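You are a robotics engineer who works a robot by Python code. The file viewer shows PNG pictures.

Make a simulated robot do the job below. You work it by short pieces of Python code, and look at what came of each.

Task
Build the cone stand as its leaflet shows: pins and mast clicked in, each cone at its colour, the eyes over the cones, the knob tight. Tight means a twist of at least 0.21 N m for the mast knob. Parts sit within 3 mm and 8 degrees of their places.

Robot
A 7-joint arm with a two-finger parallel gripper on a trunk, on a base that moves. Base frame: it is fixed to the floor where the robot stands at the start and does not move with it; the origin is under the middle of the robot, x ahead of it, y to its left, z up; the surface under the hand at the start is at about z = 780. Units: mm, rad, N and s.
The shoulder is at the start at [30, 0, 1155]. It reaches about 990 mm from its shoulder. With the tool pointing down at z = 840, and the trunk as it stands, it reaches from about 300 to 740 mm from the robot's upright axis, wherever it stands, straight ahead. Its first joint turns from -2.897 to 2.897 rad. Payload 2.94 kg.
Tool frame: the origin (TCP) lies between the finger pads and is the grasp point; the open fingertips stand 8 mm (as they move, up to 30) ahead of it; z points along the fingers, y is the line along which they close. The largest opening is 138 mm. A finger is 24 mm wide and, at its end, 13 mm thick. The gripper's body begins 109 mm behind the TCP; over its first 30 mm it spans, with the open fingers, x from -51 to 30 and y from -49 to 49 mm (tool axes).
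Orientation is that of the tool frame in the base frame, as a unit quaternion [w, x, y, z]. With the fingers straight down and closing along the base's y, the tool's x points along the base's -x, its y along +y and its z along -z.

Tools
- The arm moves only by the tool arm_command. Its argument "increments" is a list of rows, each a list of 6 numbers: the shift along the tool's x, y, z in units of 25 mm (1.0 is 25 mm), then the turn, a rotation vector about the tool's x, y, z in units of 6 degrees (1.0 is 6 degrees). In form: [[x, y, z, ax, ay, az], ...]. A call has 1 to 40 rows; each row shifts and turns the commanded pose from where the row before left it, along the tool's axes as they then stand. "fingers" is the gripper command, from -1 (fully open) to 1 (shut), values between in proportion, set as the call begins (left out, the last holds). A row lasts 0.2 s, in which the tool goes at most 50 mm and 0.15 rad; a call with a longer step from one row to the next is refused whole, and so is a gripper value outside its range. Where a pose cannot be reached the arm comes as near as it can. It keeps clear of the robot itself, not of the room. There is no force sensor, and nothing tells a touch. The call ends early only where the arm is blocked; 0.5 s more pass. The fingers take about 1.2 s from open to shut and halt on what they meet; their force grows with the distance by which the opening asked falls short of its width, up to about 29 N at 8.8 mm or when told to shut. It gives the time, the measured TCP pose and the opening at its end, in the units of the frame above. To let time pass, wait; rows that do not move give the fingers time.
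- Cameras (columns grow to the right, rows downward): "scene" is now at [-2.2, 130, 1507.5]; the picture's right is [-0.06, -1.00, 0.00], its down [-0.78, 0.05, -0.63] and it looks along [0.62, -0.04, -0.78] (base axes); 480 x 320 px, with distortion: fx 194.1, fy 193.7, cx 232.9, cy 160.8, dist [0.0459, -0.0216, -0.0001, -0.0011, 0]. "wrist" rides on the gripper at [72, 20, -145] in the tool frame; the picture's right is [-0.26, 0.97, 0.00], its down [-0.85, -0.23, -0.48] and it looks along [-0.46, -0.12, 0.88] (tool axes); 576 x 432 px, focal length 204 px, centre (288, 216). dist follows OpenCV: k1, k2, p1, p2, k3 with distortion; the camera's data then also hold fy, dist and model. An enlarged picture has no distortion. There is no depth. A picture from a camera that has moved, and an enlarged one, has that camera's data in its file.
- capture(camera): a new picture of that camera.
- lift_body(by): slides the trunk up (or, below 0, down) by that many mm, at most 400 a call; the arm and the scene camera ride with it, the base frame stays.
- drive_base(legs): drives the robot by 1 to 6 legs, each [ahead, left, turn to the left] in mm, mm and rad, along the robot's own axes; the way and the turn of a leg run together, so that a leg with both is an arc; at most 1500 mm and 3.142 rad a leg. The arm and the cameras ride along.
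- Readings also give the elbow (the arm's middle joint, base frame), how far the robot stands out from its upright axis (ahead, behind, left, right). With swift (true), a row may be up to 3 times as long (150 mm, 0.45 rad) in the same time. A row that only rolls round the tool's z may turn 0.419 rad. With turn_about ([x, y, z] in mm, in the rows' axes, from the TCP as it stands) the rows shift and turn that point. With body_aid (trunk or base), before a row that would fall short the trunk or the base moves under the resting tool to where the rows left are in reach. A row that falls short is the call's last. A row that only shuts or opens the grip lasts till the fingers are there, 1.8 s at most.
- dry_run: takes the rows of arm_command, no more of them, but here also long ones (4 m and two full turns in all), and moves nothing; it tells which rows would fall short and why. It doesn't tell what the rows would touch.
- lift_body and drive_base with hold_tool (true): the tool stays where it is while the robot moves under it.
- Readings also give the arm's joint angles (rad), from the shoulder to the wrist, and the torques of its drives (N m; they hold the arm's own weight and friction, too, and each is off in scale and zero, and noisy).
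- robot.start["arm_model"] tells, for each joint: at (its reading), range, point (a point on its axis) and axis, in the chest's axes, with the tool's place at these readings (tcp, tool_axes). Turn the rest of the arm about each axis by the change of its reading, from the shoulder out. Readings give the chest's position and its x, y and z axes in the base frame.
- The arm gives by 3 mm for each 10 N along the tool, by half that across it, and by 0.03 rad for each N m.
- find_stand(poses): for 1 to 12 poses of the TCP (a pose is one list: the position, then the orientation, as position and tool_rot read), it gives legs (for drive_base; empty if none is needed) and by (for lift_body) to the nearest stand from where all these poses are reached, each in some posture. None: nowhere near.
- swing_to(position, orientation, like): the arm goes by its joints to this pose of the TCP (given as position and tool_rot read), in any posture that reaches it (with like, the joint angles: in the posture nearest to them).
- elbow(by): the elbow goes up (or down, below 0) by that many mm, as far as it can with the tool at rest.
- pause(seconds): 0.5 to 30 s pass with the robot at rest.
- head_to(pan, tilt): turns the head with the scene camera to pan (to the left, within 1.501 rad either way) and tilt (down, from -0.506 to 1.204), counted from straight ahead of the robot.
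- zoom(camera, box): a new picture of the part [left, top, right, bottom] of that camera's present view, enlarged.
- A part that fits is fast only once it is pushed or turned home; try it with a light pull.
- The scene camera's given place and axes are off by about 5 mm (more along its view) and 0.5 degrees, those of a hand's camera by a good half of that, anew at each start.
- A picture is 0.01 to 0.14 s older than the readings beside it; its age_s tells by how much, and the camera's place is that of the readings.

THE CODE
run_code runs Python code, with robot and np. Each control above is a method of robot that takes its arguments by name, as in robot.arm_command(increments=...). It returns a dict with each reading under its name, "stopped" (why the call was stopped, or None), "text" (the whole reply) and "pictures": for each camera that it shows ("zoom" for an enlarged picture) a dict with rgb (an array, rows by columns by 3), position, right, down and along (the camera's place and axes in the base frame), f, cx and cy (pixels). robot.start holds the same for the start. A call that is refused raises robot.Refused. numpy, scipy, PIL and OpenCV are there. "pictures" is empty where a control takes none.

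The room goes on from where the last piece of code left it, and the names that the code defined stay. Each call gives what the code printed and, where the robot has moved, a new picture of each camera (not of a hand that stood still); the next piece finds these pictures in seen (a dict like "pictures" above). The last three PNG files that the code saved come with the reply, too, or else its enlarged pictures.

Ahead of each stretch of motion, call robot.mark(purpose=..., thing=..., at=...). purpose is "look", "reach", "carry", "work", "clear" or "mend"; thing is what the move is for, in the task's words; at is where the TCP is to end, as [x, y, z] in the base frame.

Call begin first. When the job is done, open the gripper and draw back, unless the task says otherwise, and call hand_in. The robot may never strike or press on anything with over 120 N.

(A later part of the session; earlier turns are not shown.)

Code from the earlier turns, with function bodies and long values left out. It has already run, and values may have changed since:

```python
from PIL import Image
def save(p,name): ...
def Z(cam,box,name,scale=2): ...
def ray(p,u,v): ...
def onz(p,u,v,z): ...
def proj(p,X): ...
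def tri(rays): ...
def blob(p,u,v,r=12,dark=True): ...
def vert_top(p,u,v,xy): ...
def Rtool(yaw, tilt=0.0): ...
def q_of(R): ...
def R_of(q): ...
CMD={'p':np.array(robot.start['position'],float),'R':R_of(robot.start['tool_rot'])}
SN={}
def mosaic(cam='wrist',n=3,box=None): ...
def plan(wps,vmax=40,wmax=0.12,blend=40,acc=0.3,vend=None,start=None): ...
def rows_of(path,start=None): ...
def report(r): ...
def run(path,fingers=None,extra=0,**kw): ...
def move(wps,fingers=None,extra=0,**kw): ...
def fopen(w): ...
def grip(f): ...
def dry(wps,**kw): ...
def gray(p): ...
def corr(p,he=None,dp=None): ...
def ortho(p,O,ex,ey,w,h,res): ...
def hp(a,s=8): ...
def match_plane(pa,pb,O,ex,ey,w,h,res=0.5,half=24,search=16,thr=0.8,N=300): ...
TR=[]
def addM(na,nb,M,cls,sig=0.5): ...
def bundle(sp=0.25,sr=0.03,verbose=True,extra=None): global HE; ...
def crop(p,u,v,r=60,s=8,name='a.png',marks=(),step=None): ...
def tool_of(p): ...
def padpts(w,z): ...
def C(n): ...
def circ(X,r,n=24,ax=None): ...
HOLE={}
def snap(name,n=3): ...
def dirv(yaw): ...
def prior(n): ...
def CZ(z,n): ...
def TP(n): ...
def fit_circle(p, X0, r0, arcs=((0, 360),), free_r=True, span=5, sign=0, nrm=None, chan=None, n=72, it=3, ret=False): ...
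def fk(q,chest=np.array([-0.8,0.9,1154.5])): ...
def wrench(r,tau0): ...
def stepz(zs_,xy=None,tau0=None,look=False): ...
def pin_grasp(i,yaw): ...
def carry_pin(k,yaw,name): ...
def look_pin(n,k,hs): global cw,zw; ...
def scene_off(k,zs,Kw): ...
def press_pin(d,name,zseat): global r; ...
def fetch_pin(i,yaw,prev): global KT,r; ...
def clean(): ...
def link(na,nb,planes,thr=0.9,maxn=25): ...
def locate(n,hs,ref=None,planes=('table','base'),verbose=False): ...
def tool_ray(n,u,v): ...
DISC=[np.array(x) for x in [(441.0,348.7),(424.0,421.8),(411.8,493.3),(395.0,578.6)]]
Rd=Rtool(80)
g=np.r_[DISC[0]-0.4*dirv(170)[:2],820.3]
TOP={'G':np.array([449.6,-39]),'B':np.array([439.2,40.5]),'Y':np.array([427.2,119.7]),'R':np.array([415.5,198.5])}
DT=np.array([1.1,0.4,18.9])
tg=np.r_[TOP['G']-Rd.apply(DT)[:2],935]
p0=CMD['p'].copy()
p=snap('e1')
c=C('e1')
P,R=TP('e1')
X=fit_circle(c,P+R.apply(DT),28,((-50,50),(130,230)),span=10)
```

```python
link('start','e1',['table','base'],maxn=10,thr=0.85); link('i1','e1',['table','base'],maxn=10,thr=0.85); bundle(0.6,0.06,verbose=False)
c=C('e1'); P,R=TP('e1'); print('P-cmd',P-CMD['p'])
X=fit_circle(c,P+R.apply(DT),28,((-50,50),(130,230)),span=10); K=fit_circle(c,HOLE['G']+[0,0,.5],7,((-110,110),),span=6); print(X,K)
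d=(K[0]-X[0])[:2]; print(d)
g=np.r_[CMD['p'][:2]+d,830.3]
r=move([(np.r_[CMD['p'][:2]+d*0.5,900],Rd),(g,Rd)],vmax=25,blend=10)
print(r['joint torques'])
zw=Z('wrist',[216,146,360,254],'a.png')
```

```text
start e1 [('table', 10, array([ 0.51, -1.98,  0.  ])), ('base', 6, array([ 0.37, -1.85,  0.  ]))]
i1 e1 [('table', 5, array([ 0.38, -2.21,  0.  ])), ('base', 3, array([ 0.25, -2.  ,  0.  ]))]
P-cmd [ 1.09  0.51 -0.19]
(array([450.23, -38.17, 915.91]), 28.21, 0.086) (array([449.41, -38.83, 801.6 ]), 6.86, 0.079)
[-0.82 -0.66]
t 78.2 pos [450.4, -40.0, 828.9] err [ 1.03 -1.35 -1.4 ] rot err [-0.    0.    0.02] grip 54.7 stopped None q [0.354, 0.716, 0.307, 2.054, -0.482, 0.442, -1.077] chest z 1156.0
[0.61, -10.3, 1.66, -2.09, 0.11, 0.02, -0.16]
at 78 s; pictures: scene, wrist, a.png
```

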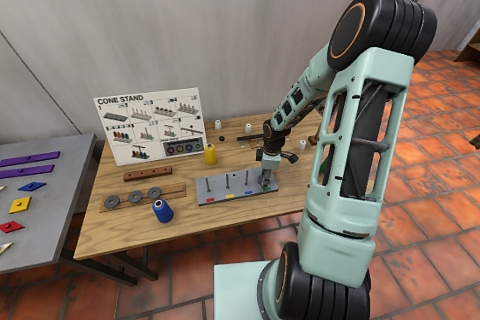

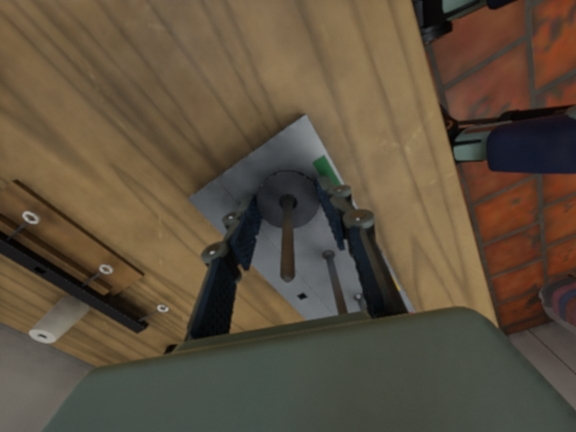

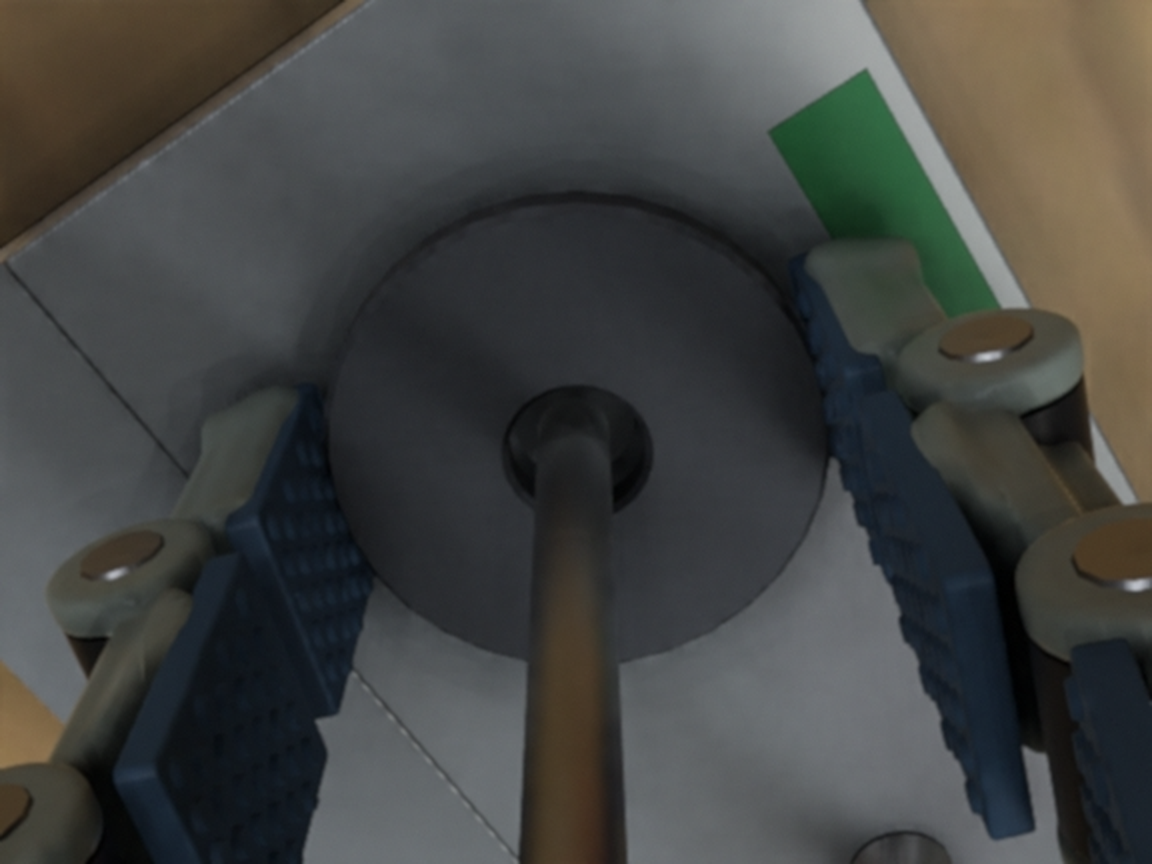

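```python
def fetch_disc(i,prevname):
    global r,DT
    p0=CMD['p'].copy()
    robot.mark(purpose='clear',thing=prevname,at=[p0[0],p0[1],945])
    grip(fopen(72))
    Z('wrist',[216,146,360,254],'b.png',1)
    g=np.r_[DISC[i]-0.6*dirv(170)[:2]-[0.8,0.2],821.5]
    robot.mark(purpose='reach',thing='disc %d'%(i+1),at=list(g))
    r=move([(np.r_[p0[:2],955],Rd),(np.r_[g[:2],955],Rd),(g,Rd)],blend=[22,70])
    n='d%d'%(i+1); p=snap(n); prior(n); link('d1',n,['table','leaf'],maxn=8,thr=0.85); link('g1',n,['leaf'],maxn=6,thr=0.85); bundle(0.6,0.06,verbose=False)
    c=C(n); P,R=TP(n); X=fit_circle(c,[*DISC[i],800.3],28,((100,260),),span=12); DT=R.inv().apply(X[0]-P); print('P-cmd',P-CMD['p'],X,DT)
    crop(c,865,600,200,3,'a.png',[proj(c,circ(X[0],28,60))])
fetch_disc(1,'disc 1')
```

```text
t 78.8 pos [450.4, -40.0, 829.0] err [ 1.03 -1.35 -1.3 ] rot err [-0.01 -0.16  0.02] grip 72.6 stopped None q [0.354, 0.716, 0.307, 2.054, -0.482, 0.442, -1.075] chest z 1156.0
t 83.4 pos [426.3, 420.7, 819.7] err [ 2.51 -0.8  -1.8 ] rot err [-0.    0.    0.02] grip 72.6 stopped None q [-0.552, 1.021, 0.412, 1.431, -0.499, 0.794, -0.257] chest z 1155.9
d1 d2 [('table', 4, array([ 0.64, -0.63,  0.  ])), ('leaf', 8, array([ 0.34, -0.77,  0.39]))]
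g1 d2 [('leaf', 6, array([ 0.32, -0.55,  0.42]))]
P-cmd [ 1.26 -0.71 -1.26] (array([425.38, 422.33, 800.3 ]), 27.19, 0.107) [-1.58 -0.08 19.94]
a.png origin 665 450 scale 3
at 83 s; pictures: scene, wrist, b.png, a.png
```

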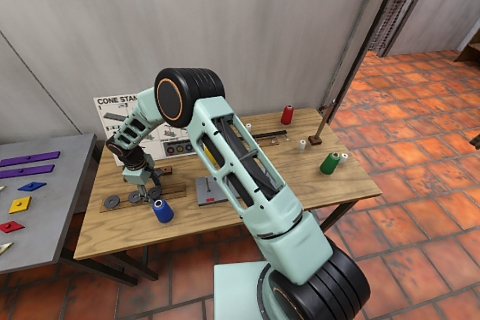

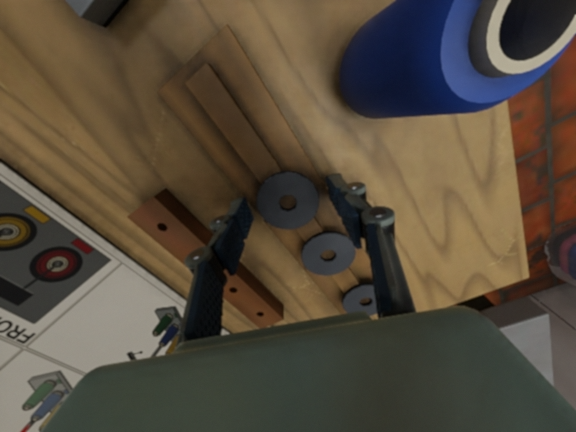

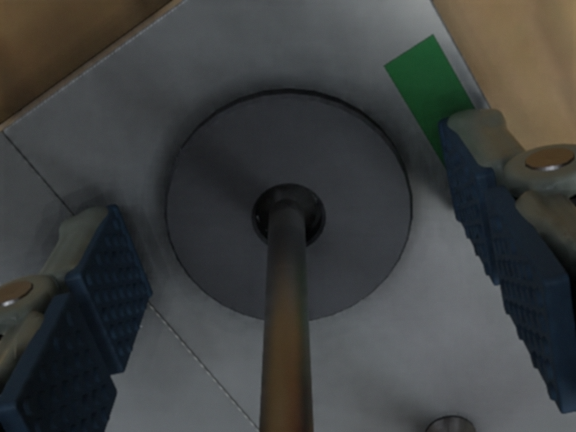

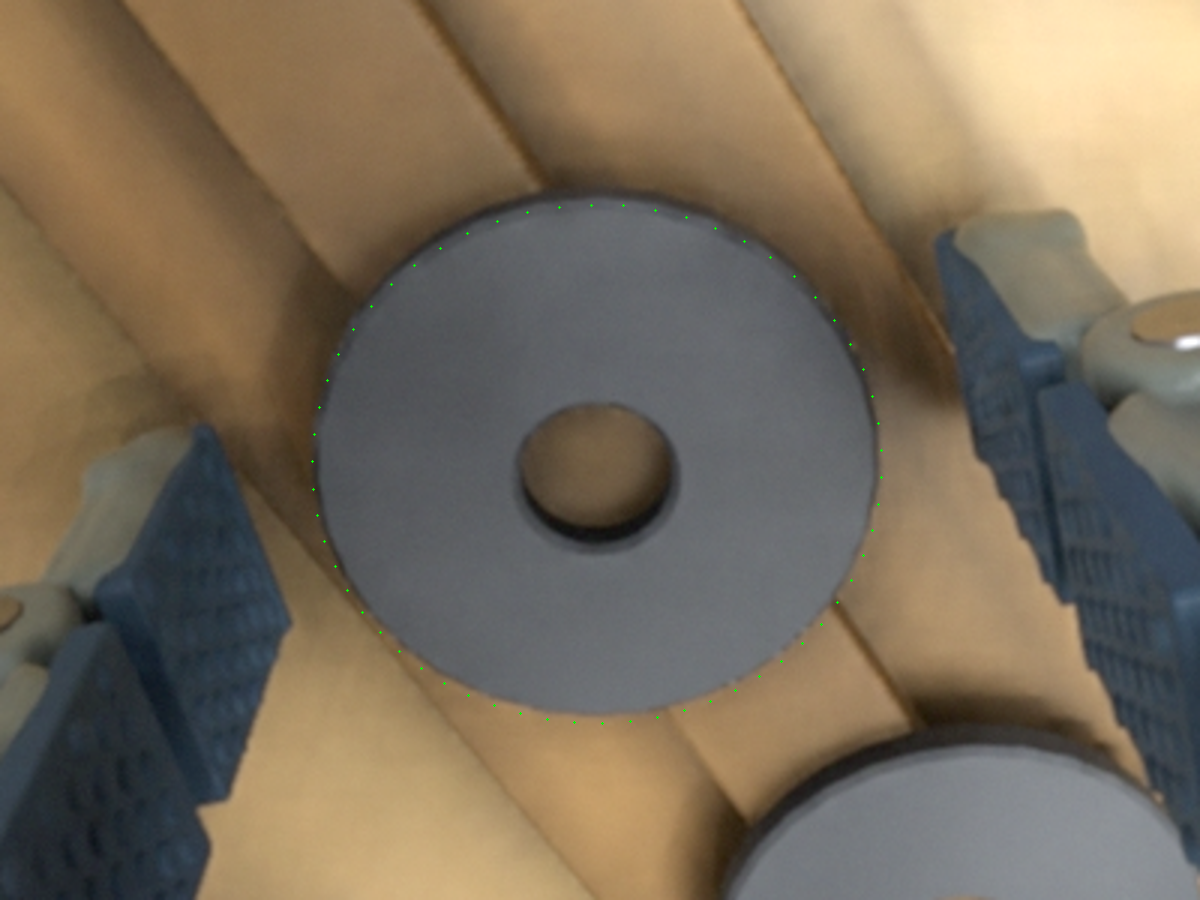

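```python
def disc_in_hand(n,i):
    c=C(n); P,R=TP(n); X=fit_circle(c,[*DISC[i],799.8],28,((60,130),(150,210),(230,300)),span=8,free_r=False); print(X); return R.inv().apply(X[0]+[0,0,.5]-P)
def place_disc(k,name):
    global r
    grip(fopen(44))
    o=Rd.apply([DT[0],0.6,0])[:2]+[0.9,0.1]
    a=TOP[k]-o; b=HOLE[k][:2]+[0.4,-0.3]-o
    robot.mark(purpose='carry',thing=name,at=[b[0],b[1],830.3])
    p0=CMD['p'].copy()
    path=plan([(np.r_[p0[:2],955],Rd),(np.r_[a,955],Rd),(np.r_[a,932],Rd)],blend=[60,16])
    r=run(path,extra=1)
    p=snap('e'+k); prior('e'+k); c=C('e'+k); P,R=TP('e'+k)
    crop(c,865,560,200,3,'a.png',[proj(c,circ(P+R.apply([DT[0],0.6,DT[2]]),28,60)),proj(c,np.r_[TOP[k],900.7]),proj(c,HOLE[k])])
    return a,b
DT=disc_in_hand('d2',1); print(DT)
a,b=place_disc('B','disc 2 onto the blue pin')
```

```text
(array([425.24, 421.76, 799.8 ]), 28.0, 0.082)
[-1.   -0.05 19.94]
t 84.2 pos [426.4, 420.6, 819.7] err [ 2.61 -0.9  -1.8 ] rot err [-0.01 -0.16  0.02] grip 54.3 stopped None q [-0.552, 1.021, 0.412, 1.431, -0.499, 0.794, -0.257] chest z 1155.9
t 88.0 pos [440.9, 37.9, 932.1] err [ 2.18 -1.41  0.1 ] rot err [-0.    0.    0.02] grip 54.3 stopped None q [0.319, 0.475, 0.485, 2.089, -0.354, 0.658, -0.993] chest z 1156.1
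a.png origin 665 410 scale 3
at 88 s; pictures: scene, wrist, a.png
```

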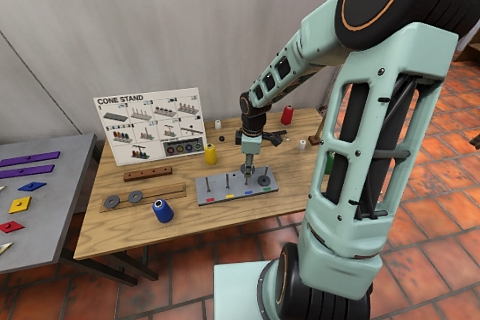

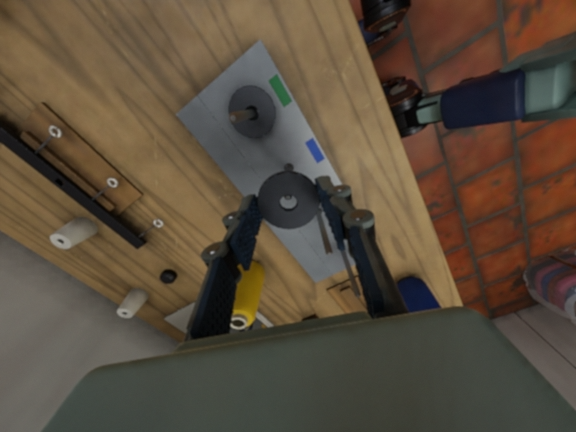

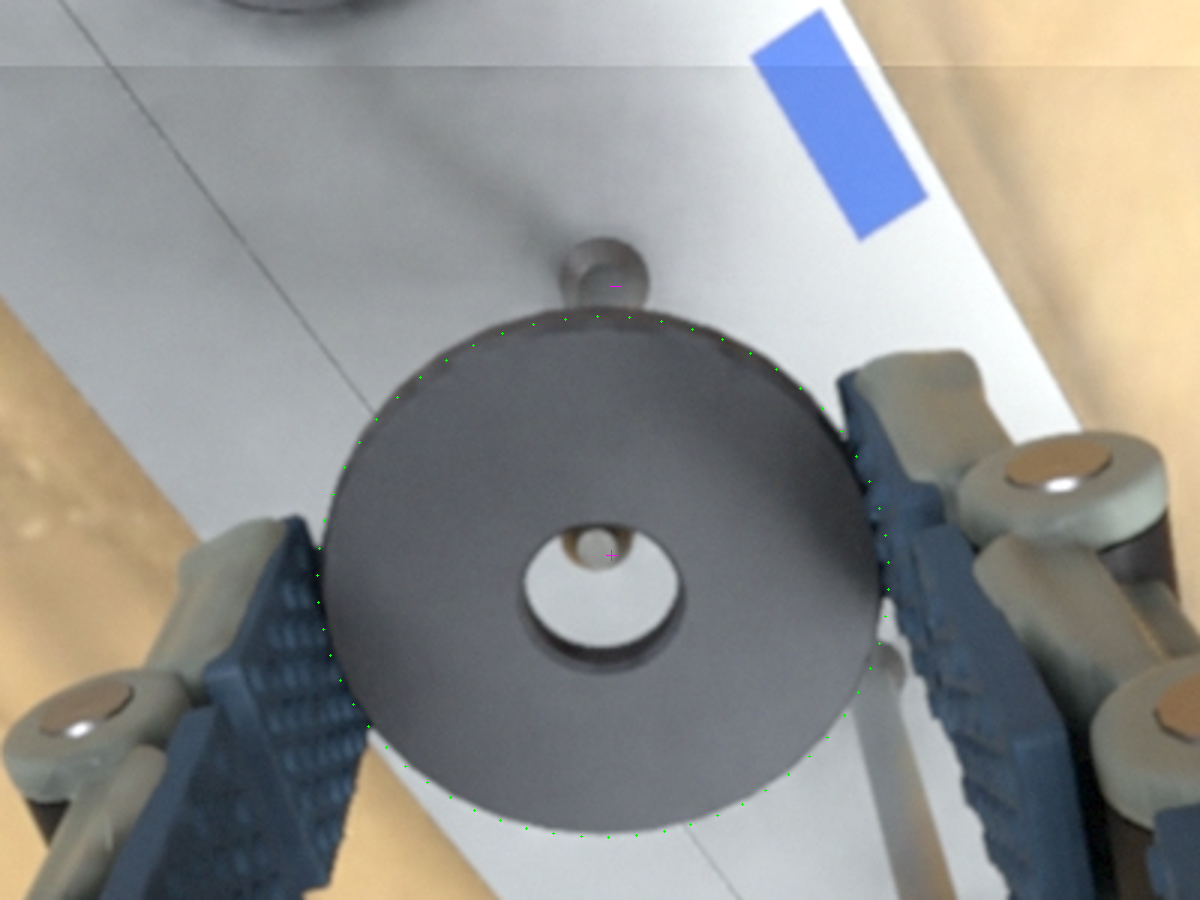

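```python
r=move([(np.r_[a,900],Rd),(np.r_[b+[0.3,0],830.3],Rd)],vmax=25,blend=10)
zw=Z('wrist',[216,146,360,254],'a.png')
```

```text
t 89.8 pos [438.6, 39.3, 830.6] err [1.25 0.07 0.3 ] rot err [-0.    0.    0.02] grip 54.3 stopped None q [0.178, 0.7, 0.318, 2.094, -0.513, 0.422, -0.855] chest z 1156.1
at 90 s; pictures: scene, wrist, a.png
```

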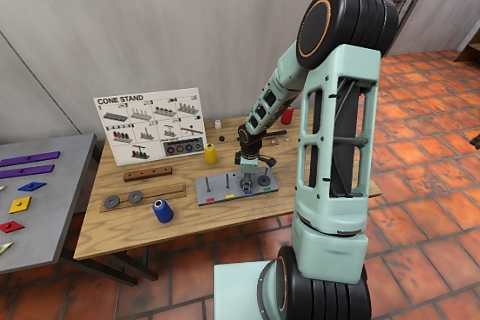

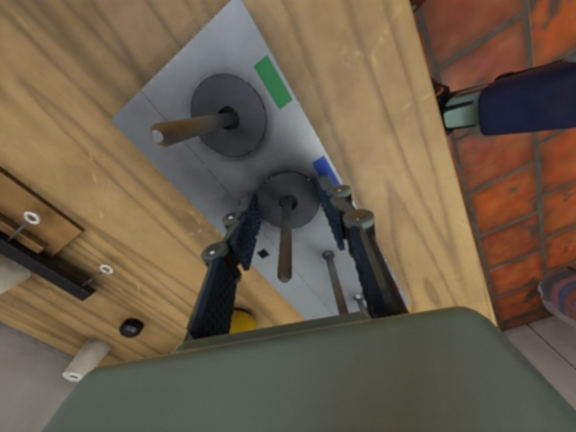

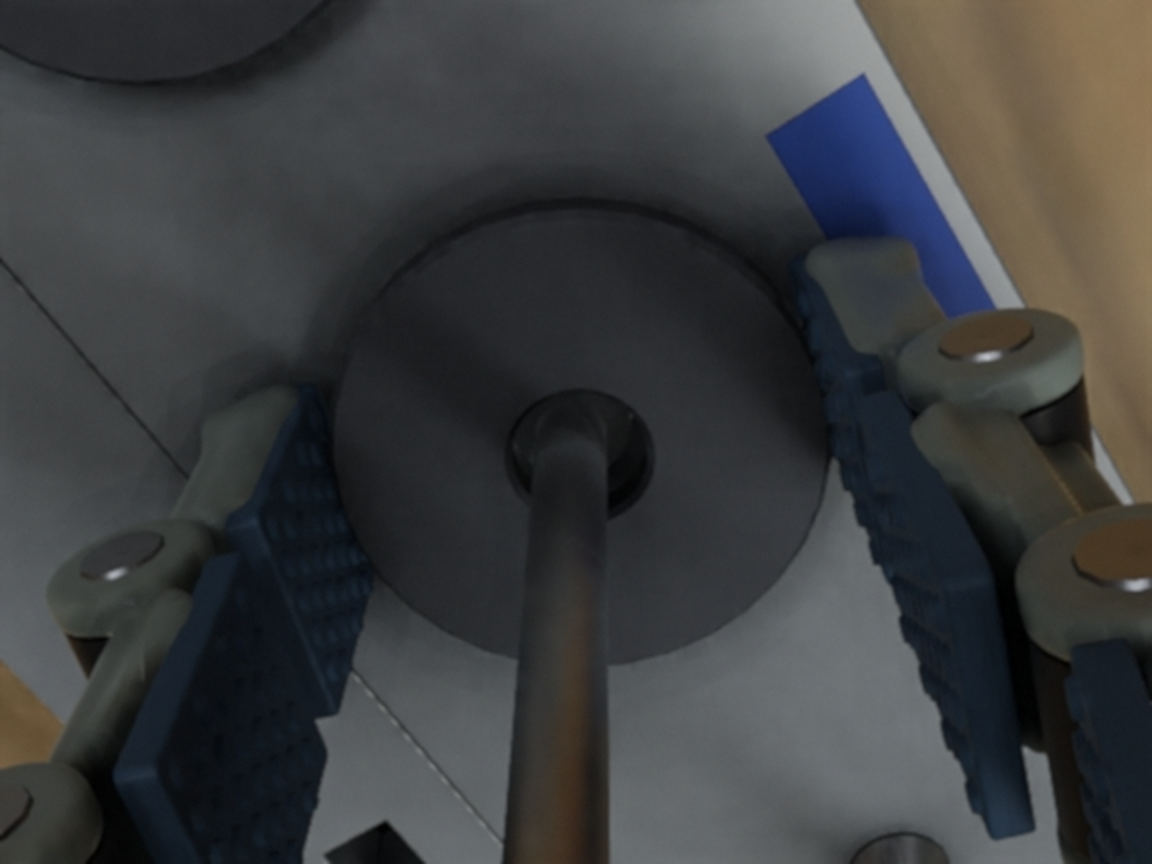

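```python
fetch_disc(2,'disc 2'); DT=disc_in_hand('d3',2); print(DT)
```

```text
t 90.4 pos [438.7, 39.3, 830.5] err [1.35 0.07 0.2 ] rot err [-0.    0.    0.02] grip 72.3 stopped None q [0.176, 0.7, 0.318, 2.094, -0.513, 0.422, -0.855] chest z 1156.1
t 95.0 pos [413.2, 492.2, 819.2] err [ 1.61 -0.8  -2.3 ] rot err [-0.09 -0.07  0.02] grip 72.3 stopped None q [-0.677, 1.131, 0.429, 1.187, -0.49, 0.925, -0.216] chest z 1154.3
d1 d3 [('table', 1, array([0.06, 0.28, 0.  ])), ('leaf', 1, array([ 0.1 , -0.45,  0.05]))]
g1 d3 [('leaf', 1, array([ 0.06, -0.13,  0.07]))]
P-cmd [ 0.82 -0.53 -1.59] (array([413.45, 493.72, 800.3 ]), 27.74, 0.049) [-1.45 -0.86 19.6 ]
a.png origin 665 450 scale 3
(array([413.56, 493.71, 799.8 ]), 28.0, 0.086)
[-1.45 -0.97 19.6 ]
at 95 s; pictures: scene, wrist, b.png, a.png
```

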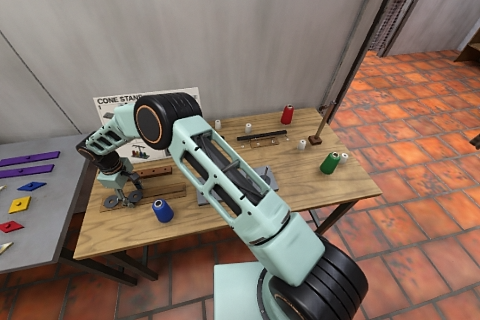

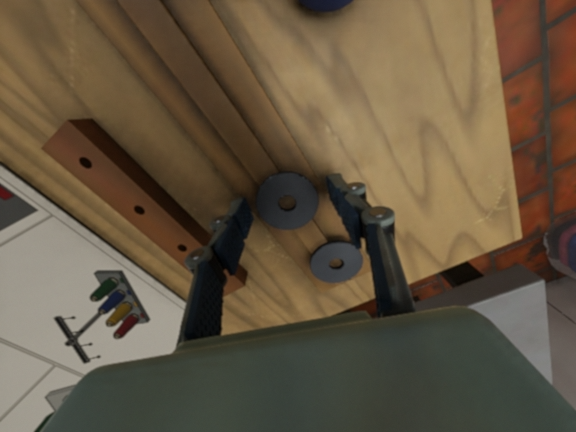

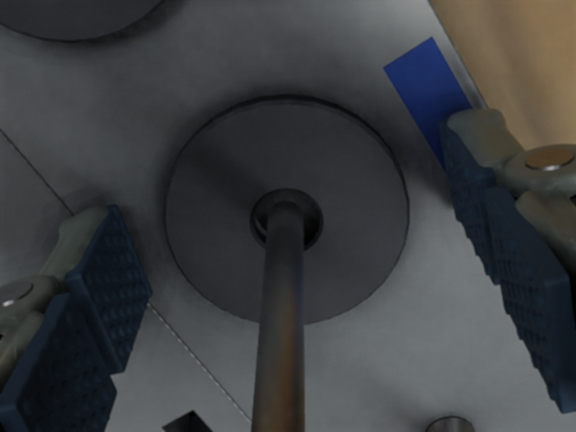

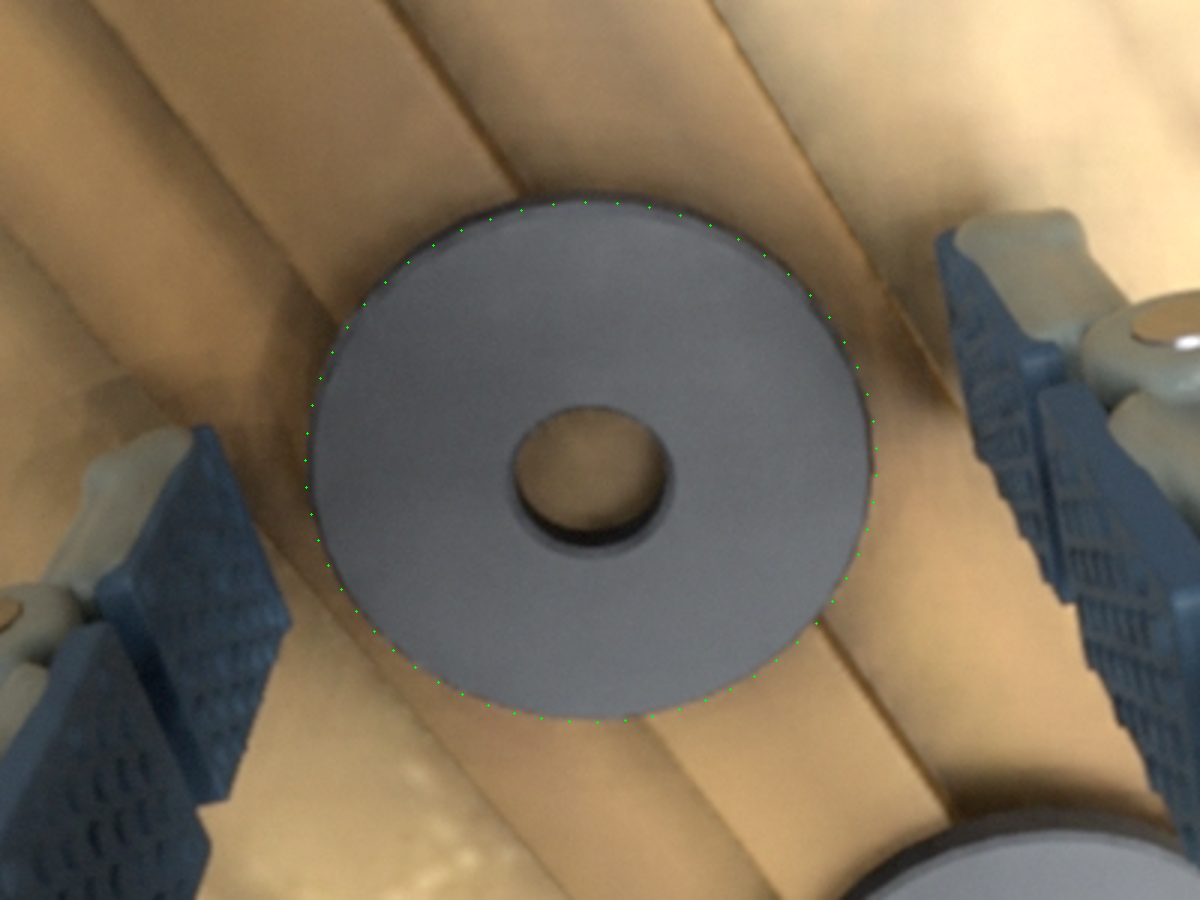

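```python
def place_disc(k,name):
    global r
    grip(fopen(44))
    o=Rd.apply([DT[0],0.6,0])[:2]+[0.4,0.1]
    a=TOP[k]-o; b=HOLE[k][:2]+[0.6,-0.3]-o
    robot.mark(purpose='carry',thing=name,at=[b[0],b[1],830.3])
    p0=CMD['p'].copy()
    path=plan([(np.r_[p0[:2],958],Rd),(np.r_[a,958],Rd),(np.r_[a,934],Rd)],blend=[60,16])
    path+=plan([(np.r_[a,900],Rd),(np.r_[b,830.3],Rd)],vmax=25,blend=10,start=path[-1])
    r=run(path)
    Z('wrist',[216,146,360,254],'a.png')
place_disc('Y','disc 3 onto the yellow pin')
```

```text
t 95.8 pos [413.3, 492.2, 819.4] err [ 1.71 -0.8  -2.1 ] rot err [-0.09 -0.07  0.02] grip 55.3 stopped None q [-0.677, 1.131, 0.429, 1.187, -0.49, 0.925, -0.216] chest z 1154.3
t 101.1 pos [428.0, 118.2, 830.7] err [1.75 0.52 0.4 ] rot err [-0.    0.    0.02] grip 55.3 stopped None q [-0.005, 0.707, 0.332, 2.079, -0.522, 0.436, -0.656] chest z 1156.6
at 101 s; pictures: scene, wrist, a.png
```

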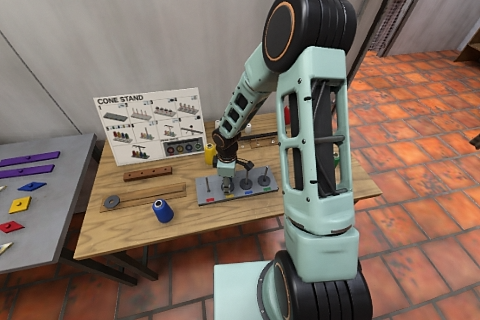

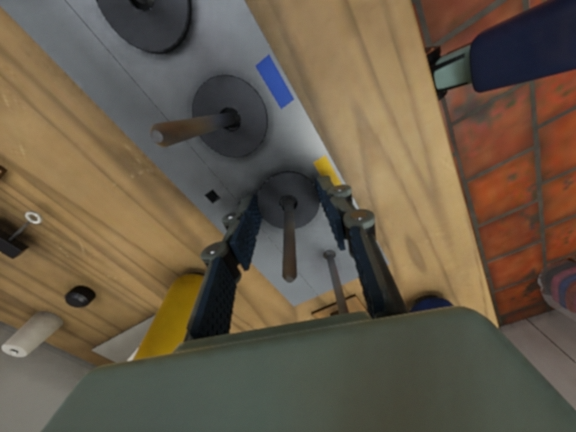

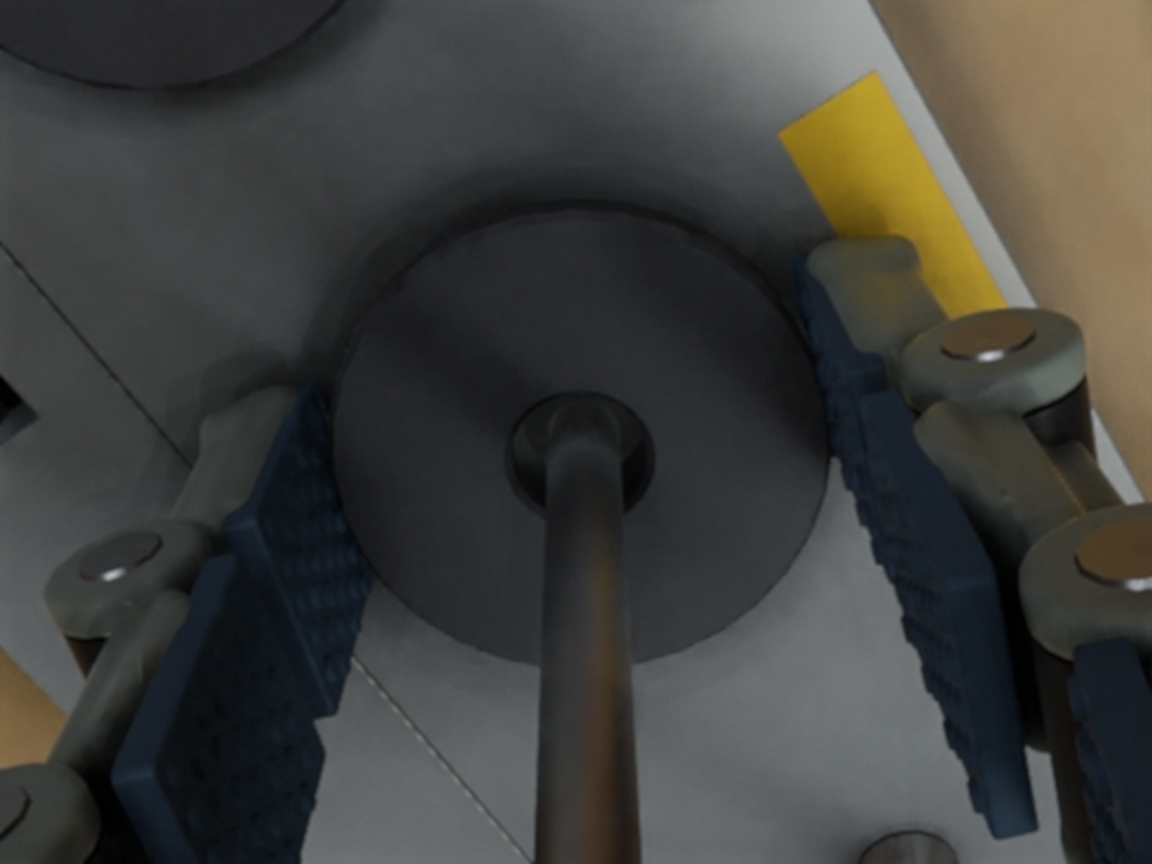

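```python
p=snap('eY'); prior('eY'); link('e1','eB',['table','base'],maxn=10,thr=0.85); link('start','eB',['table'],maxn=8,thr=0.85); link('eB','eY',['table','base'],maxn=10,thr=0.85); link('i3','eY',['table'],maxn=8,thr=0.85)
fetch_disc(3,'disc 3'); DT=disc_in_hand('d4',3); print(DT)
c=C('eB'); crop(c,1060,800,120,5,'c.png',[proj(c,np.r_[TOP[k],900.7]) for k in 'YR'])
```

```text
e1 eB [('table', 10, array([-0.62, -0.55,  0.  ])), ('base', 6, array([-0.2, -0.3,  0. ]))]
start eB [('table', 8, array([-0.44, -0.71,  0.  ]))]
eB eY [('table', 10, array([0.21, 0.62, 0.  ])), ('base', 3, array([0.05, 0.11, 0.  ]))]
i3 eY [('table', 5, array([-0.45, -0.25,  0.  ]))]
t 101.9 pos [427.8, 118.1, 830.9] err [1.55 0.42 0.6 ] rot err [-0.01 -0.16  0.02] grip 71.9 stopped None q [-0.005, 0.707, 0.33, 2.079, -0.522, 0.436, -0.656] chest z 1156.6
t 106.5 pos [395.4, 580.6, 822.0] err [0.61 2.3  0.5 ] rot err [-0.09 -0.07  0.02] grip 71.9 stopped None q [-0.859, 1.33, 0.435, 0.733, -0.466, 1.148, -0.225] chest z 1155.3
d1 d4 [('table', 0, None), ('leaf', 0, None)]
g1 d4 [('leaf', 0, None)]
P-cmd [0.39 1.25 0.03] (array([397.21, 579.85, 800.3 ]), 27.73, 0.024) [-0.69 -2.01 21.22]
a.png origin 665 450 scale 3
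(array([397.32, 579.86, 799.8 ]), 28.0, 0.114)
[-0.72 -2.12 21.22]
c.png origin 940 710 scale 5
at 107 s; pictures: scene, wrist, b.png, a.png, c.png
```

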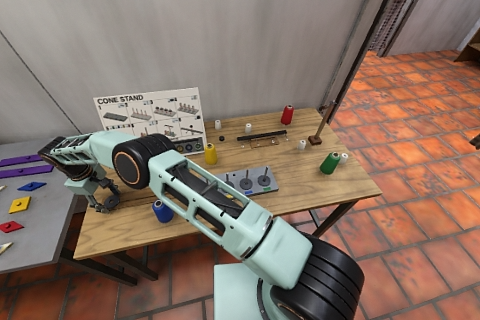

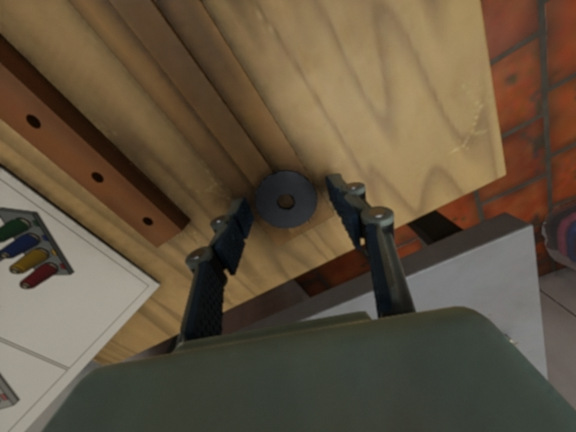

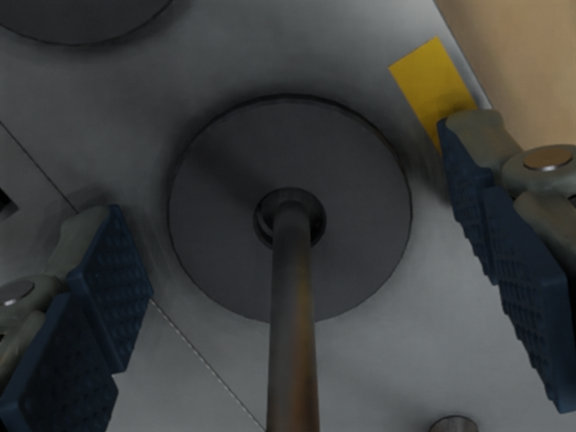

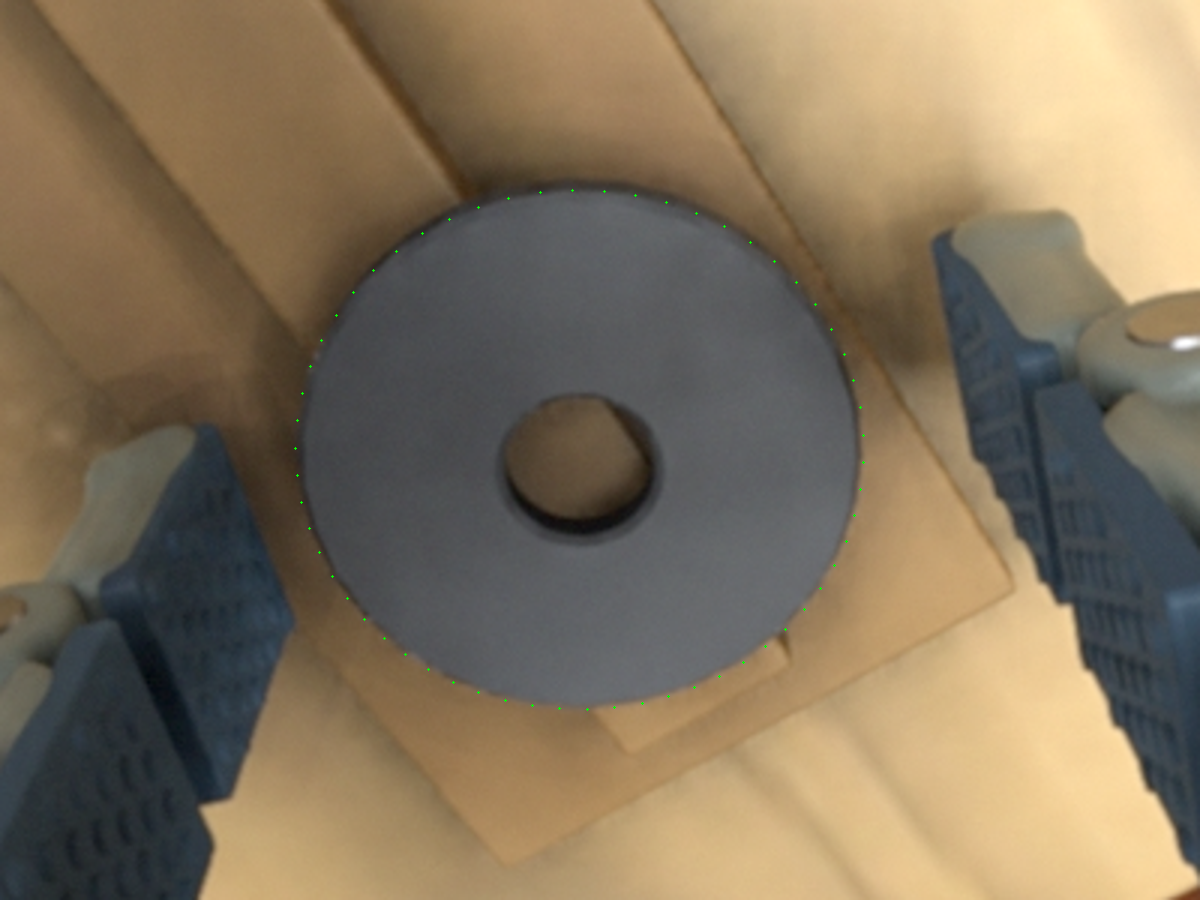

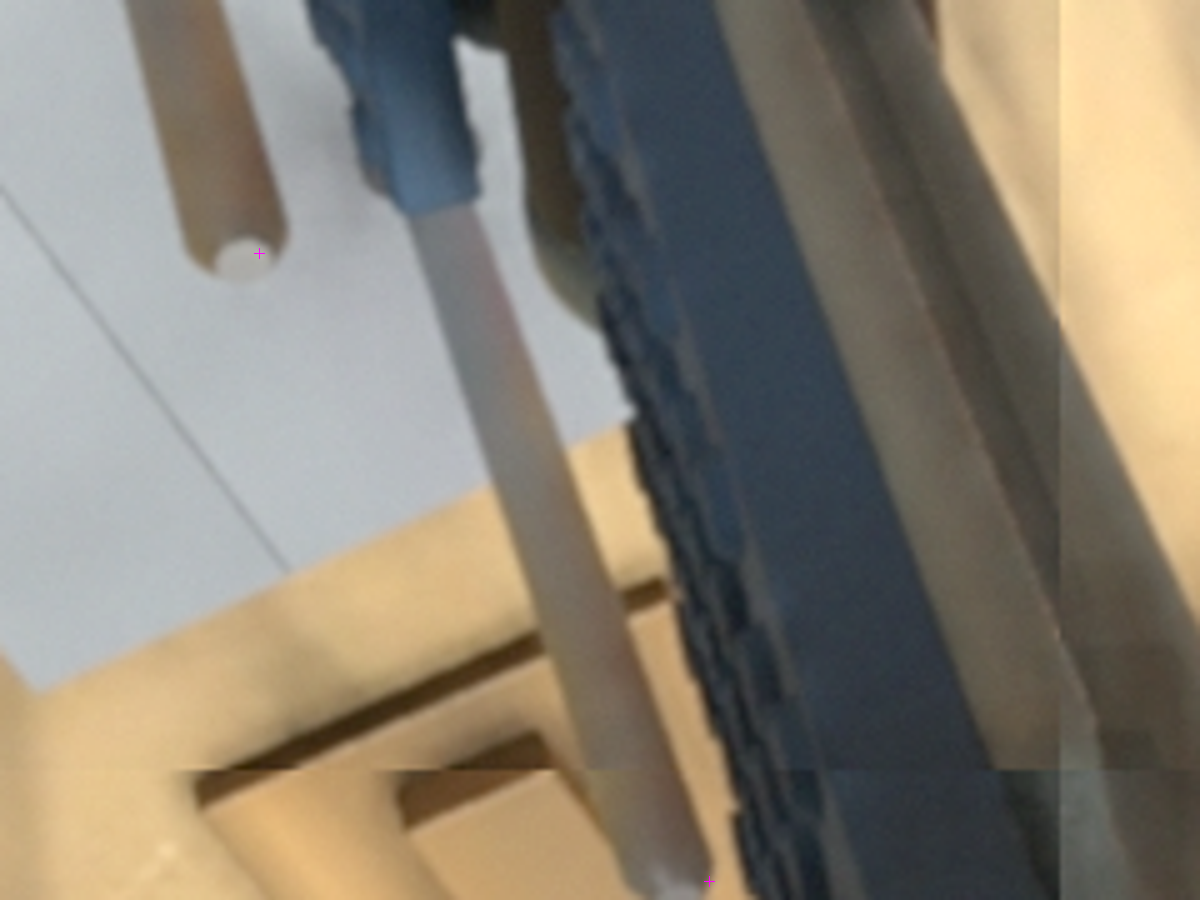

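```python
c=C('eB'); tr_=onz(c,1074.4,889,900.7); ty_=onz(c,988.6,762,900.7); print(tr_,ty_)
TOP['R']=tr_[:2]-0.5*(ty_[:2]-TOP['Y']); print(TOP)
place_disc('R','disc 4 onto the red pin')
p=snap('eR'); prior('eR'); link('eY','eR',['table','base'],maxn=10,thr=0.85); link('i4','eR',['table'],maxn=8,thr=0.85); bundle(0.6,0.06,verbose=False)
save(p,'b.png')
```

```text
[418.81 198.78 900.7 ] [428.47 119.75 900.7 ]
{'G': array([449.6, -39. ]), 'B': array([439.2,  40.5]), 'Y': array([427.2, 119.7]), 'R': array([418.17, 198.75])}
t 107.3 pos [395.4, 580.5, 822.0] err [0.61 2.2  0.5 ] rot err [-0.09 -0.07  0.02] grip 54.9 stopped None q [-0.859, 1.33, 0.435, 0.733, -0.466, 1.147, -0.225] chest z 1155.3
t 112.8 pos [415.8, 197.4, 828.9] err [ 0.83  0.06 -1.4 ] rot err [-0.09 -0.07  0.02] grip 54.9 stopped None q [-0.169, 0.742, 0.363, 2.014, -0.546, 0.482, -0.461] chest z 1155.2
eY eR [('table', 7, array([-1.06, -0.13,  0.  ])), ('base', 3, array([-0.38,  0.13,  0.  ]))]
i4 eR [('table', 2, array([-0.48,  0.05,  0.  ]))]
at 113 s; pictures: scene, wrist, a.png, b.png
```

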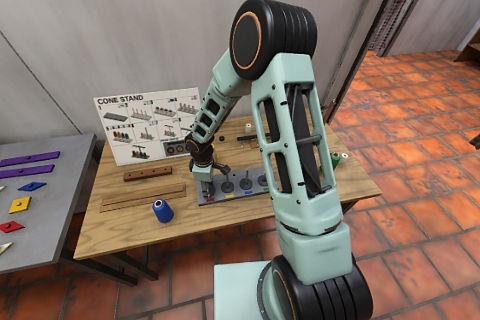

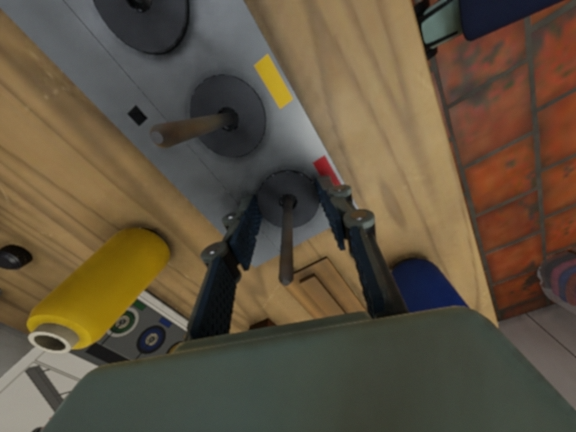

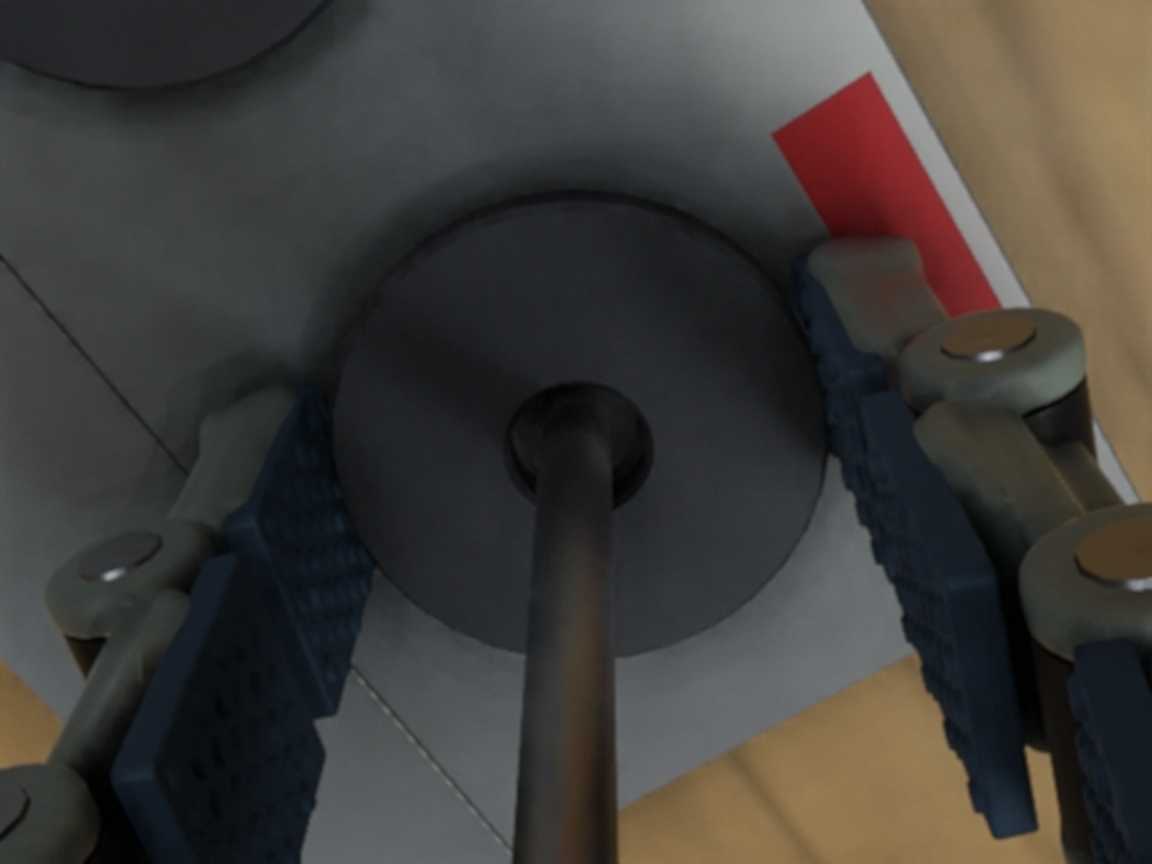

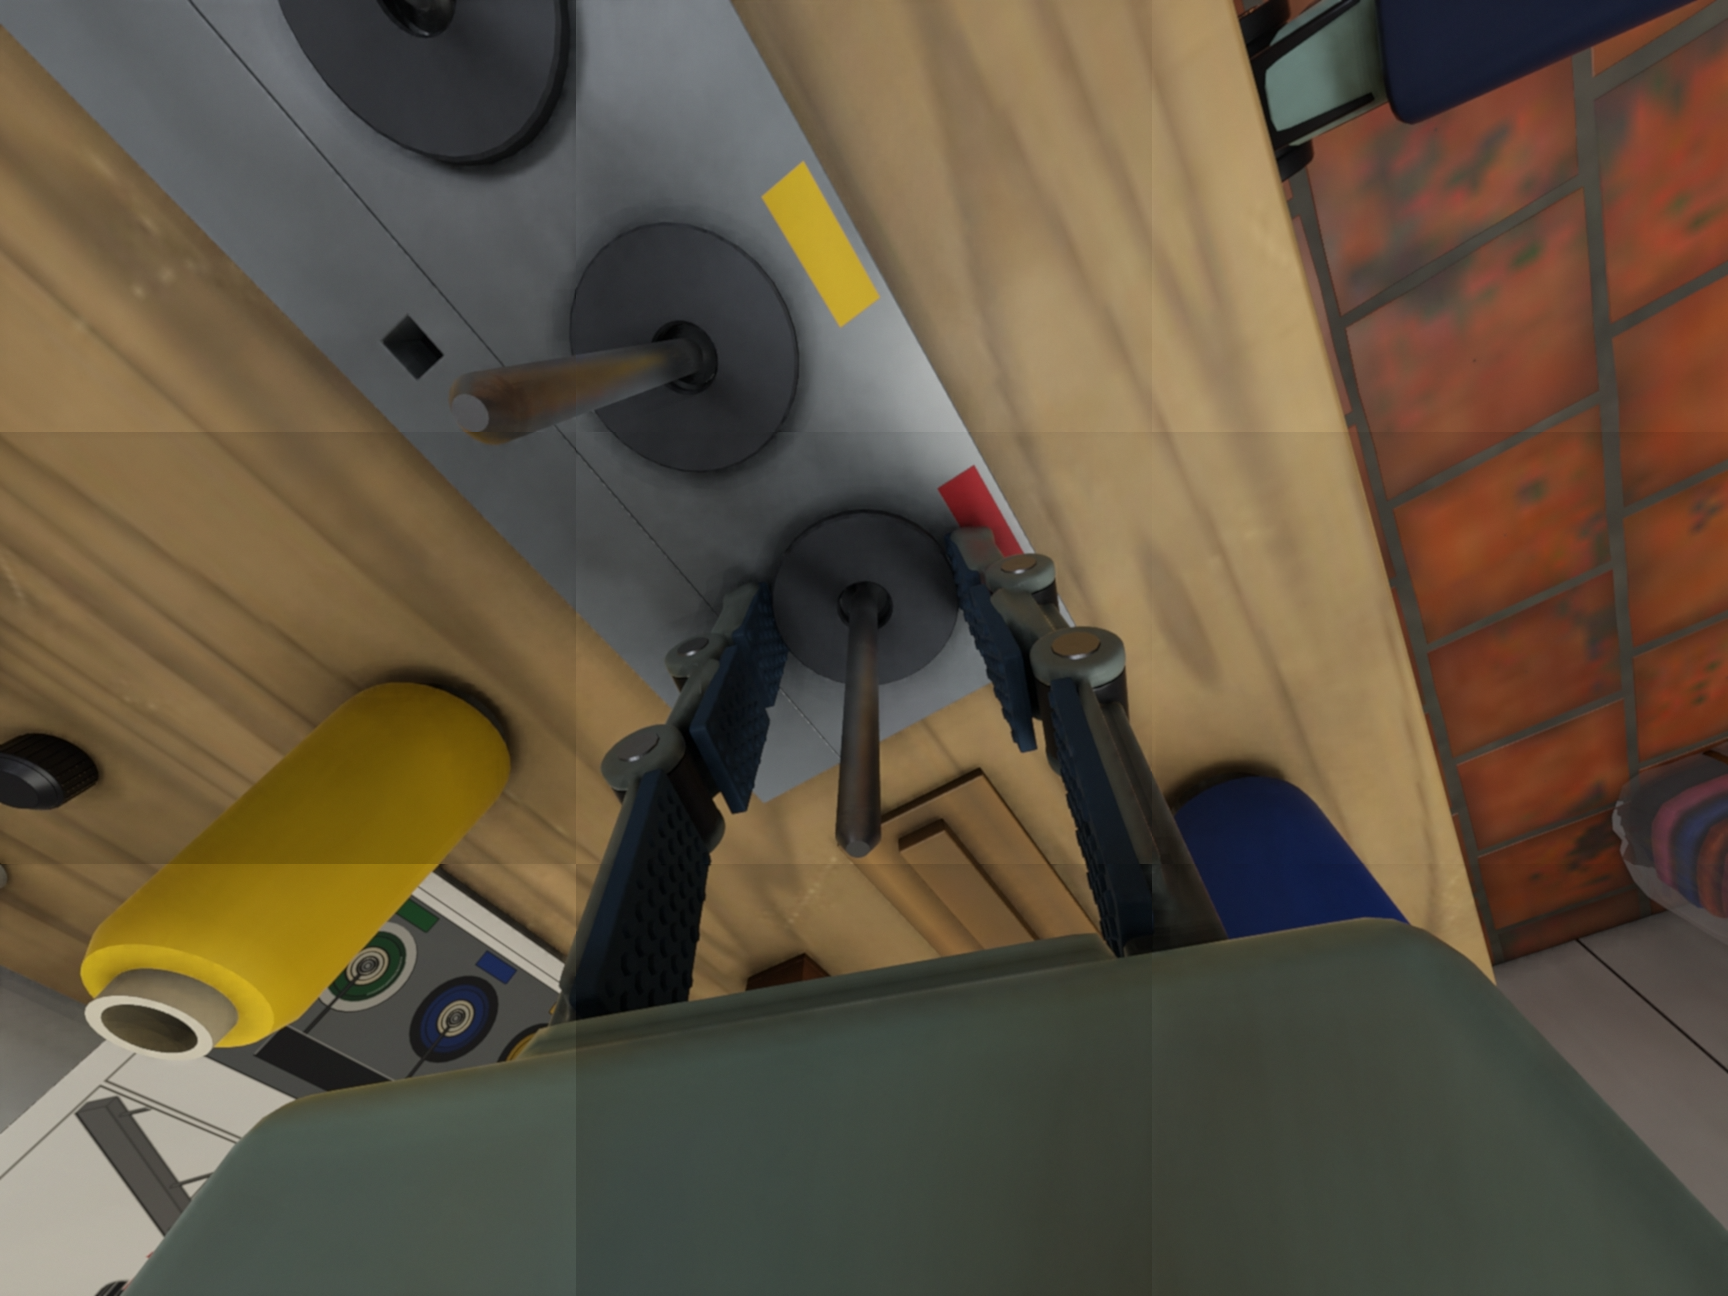

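```python
AD0=[np.array(x,float) for x in [(822,150,826),(783,-10,826),(647,-260,826),(552,-428,826)]]
views={0:['start','i1','e1','eB','eY'],1:['start','e1','eB','i4','i2'],2:['start','i1','e1','i2','i3'],3:['start']}
tiles=[]
for i in range(4):
    row=[]
    for n in (views[i]+['start']*5)[:5]:
        u=proj(C(n),AD0[i]); x0,y0=int(u[0])-50,int(u[1])-60
        row.append(np.array(Image.fromarray(SN[n]['rgb']).crop((x0,y0,x0+110,y0+110)).resize((275,275),Image.BICUBIC))); print(i,n,x0,y0)
    tiles.append(np.hstack(row))
Image.fromarray(np.vstack(tiles[:3])).save('a.png'); save(SN['e1'],'b.png')
```

```text
0 start 1114 822
0 i1 1201 836
0 e1 435 934
0 eB 333 875
0 eY 3 986
1 start 927 826
1 e1 288 756
1 eB 144 662
1 i4 401 900
1 i2 798 900
2 start 599 773
2 i1 546 816
2 e1 -17 107
2 i2 351 841
2 i3 124 820
3 start 352 730
3 start 352 730
3 start 352 730
3 start 352 730
3 start 352 730
at 113 s; pictures: a.png, b.png
```

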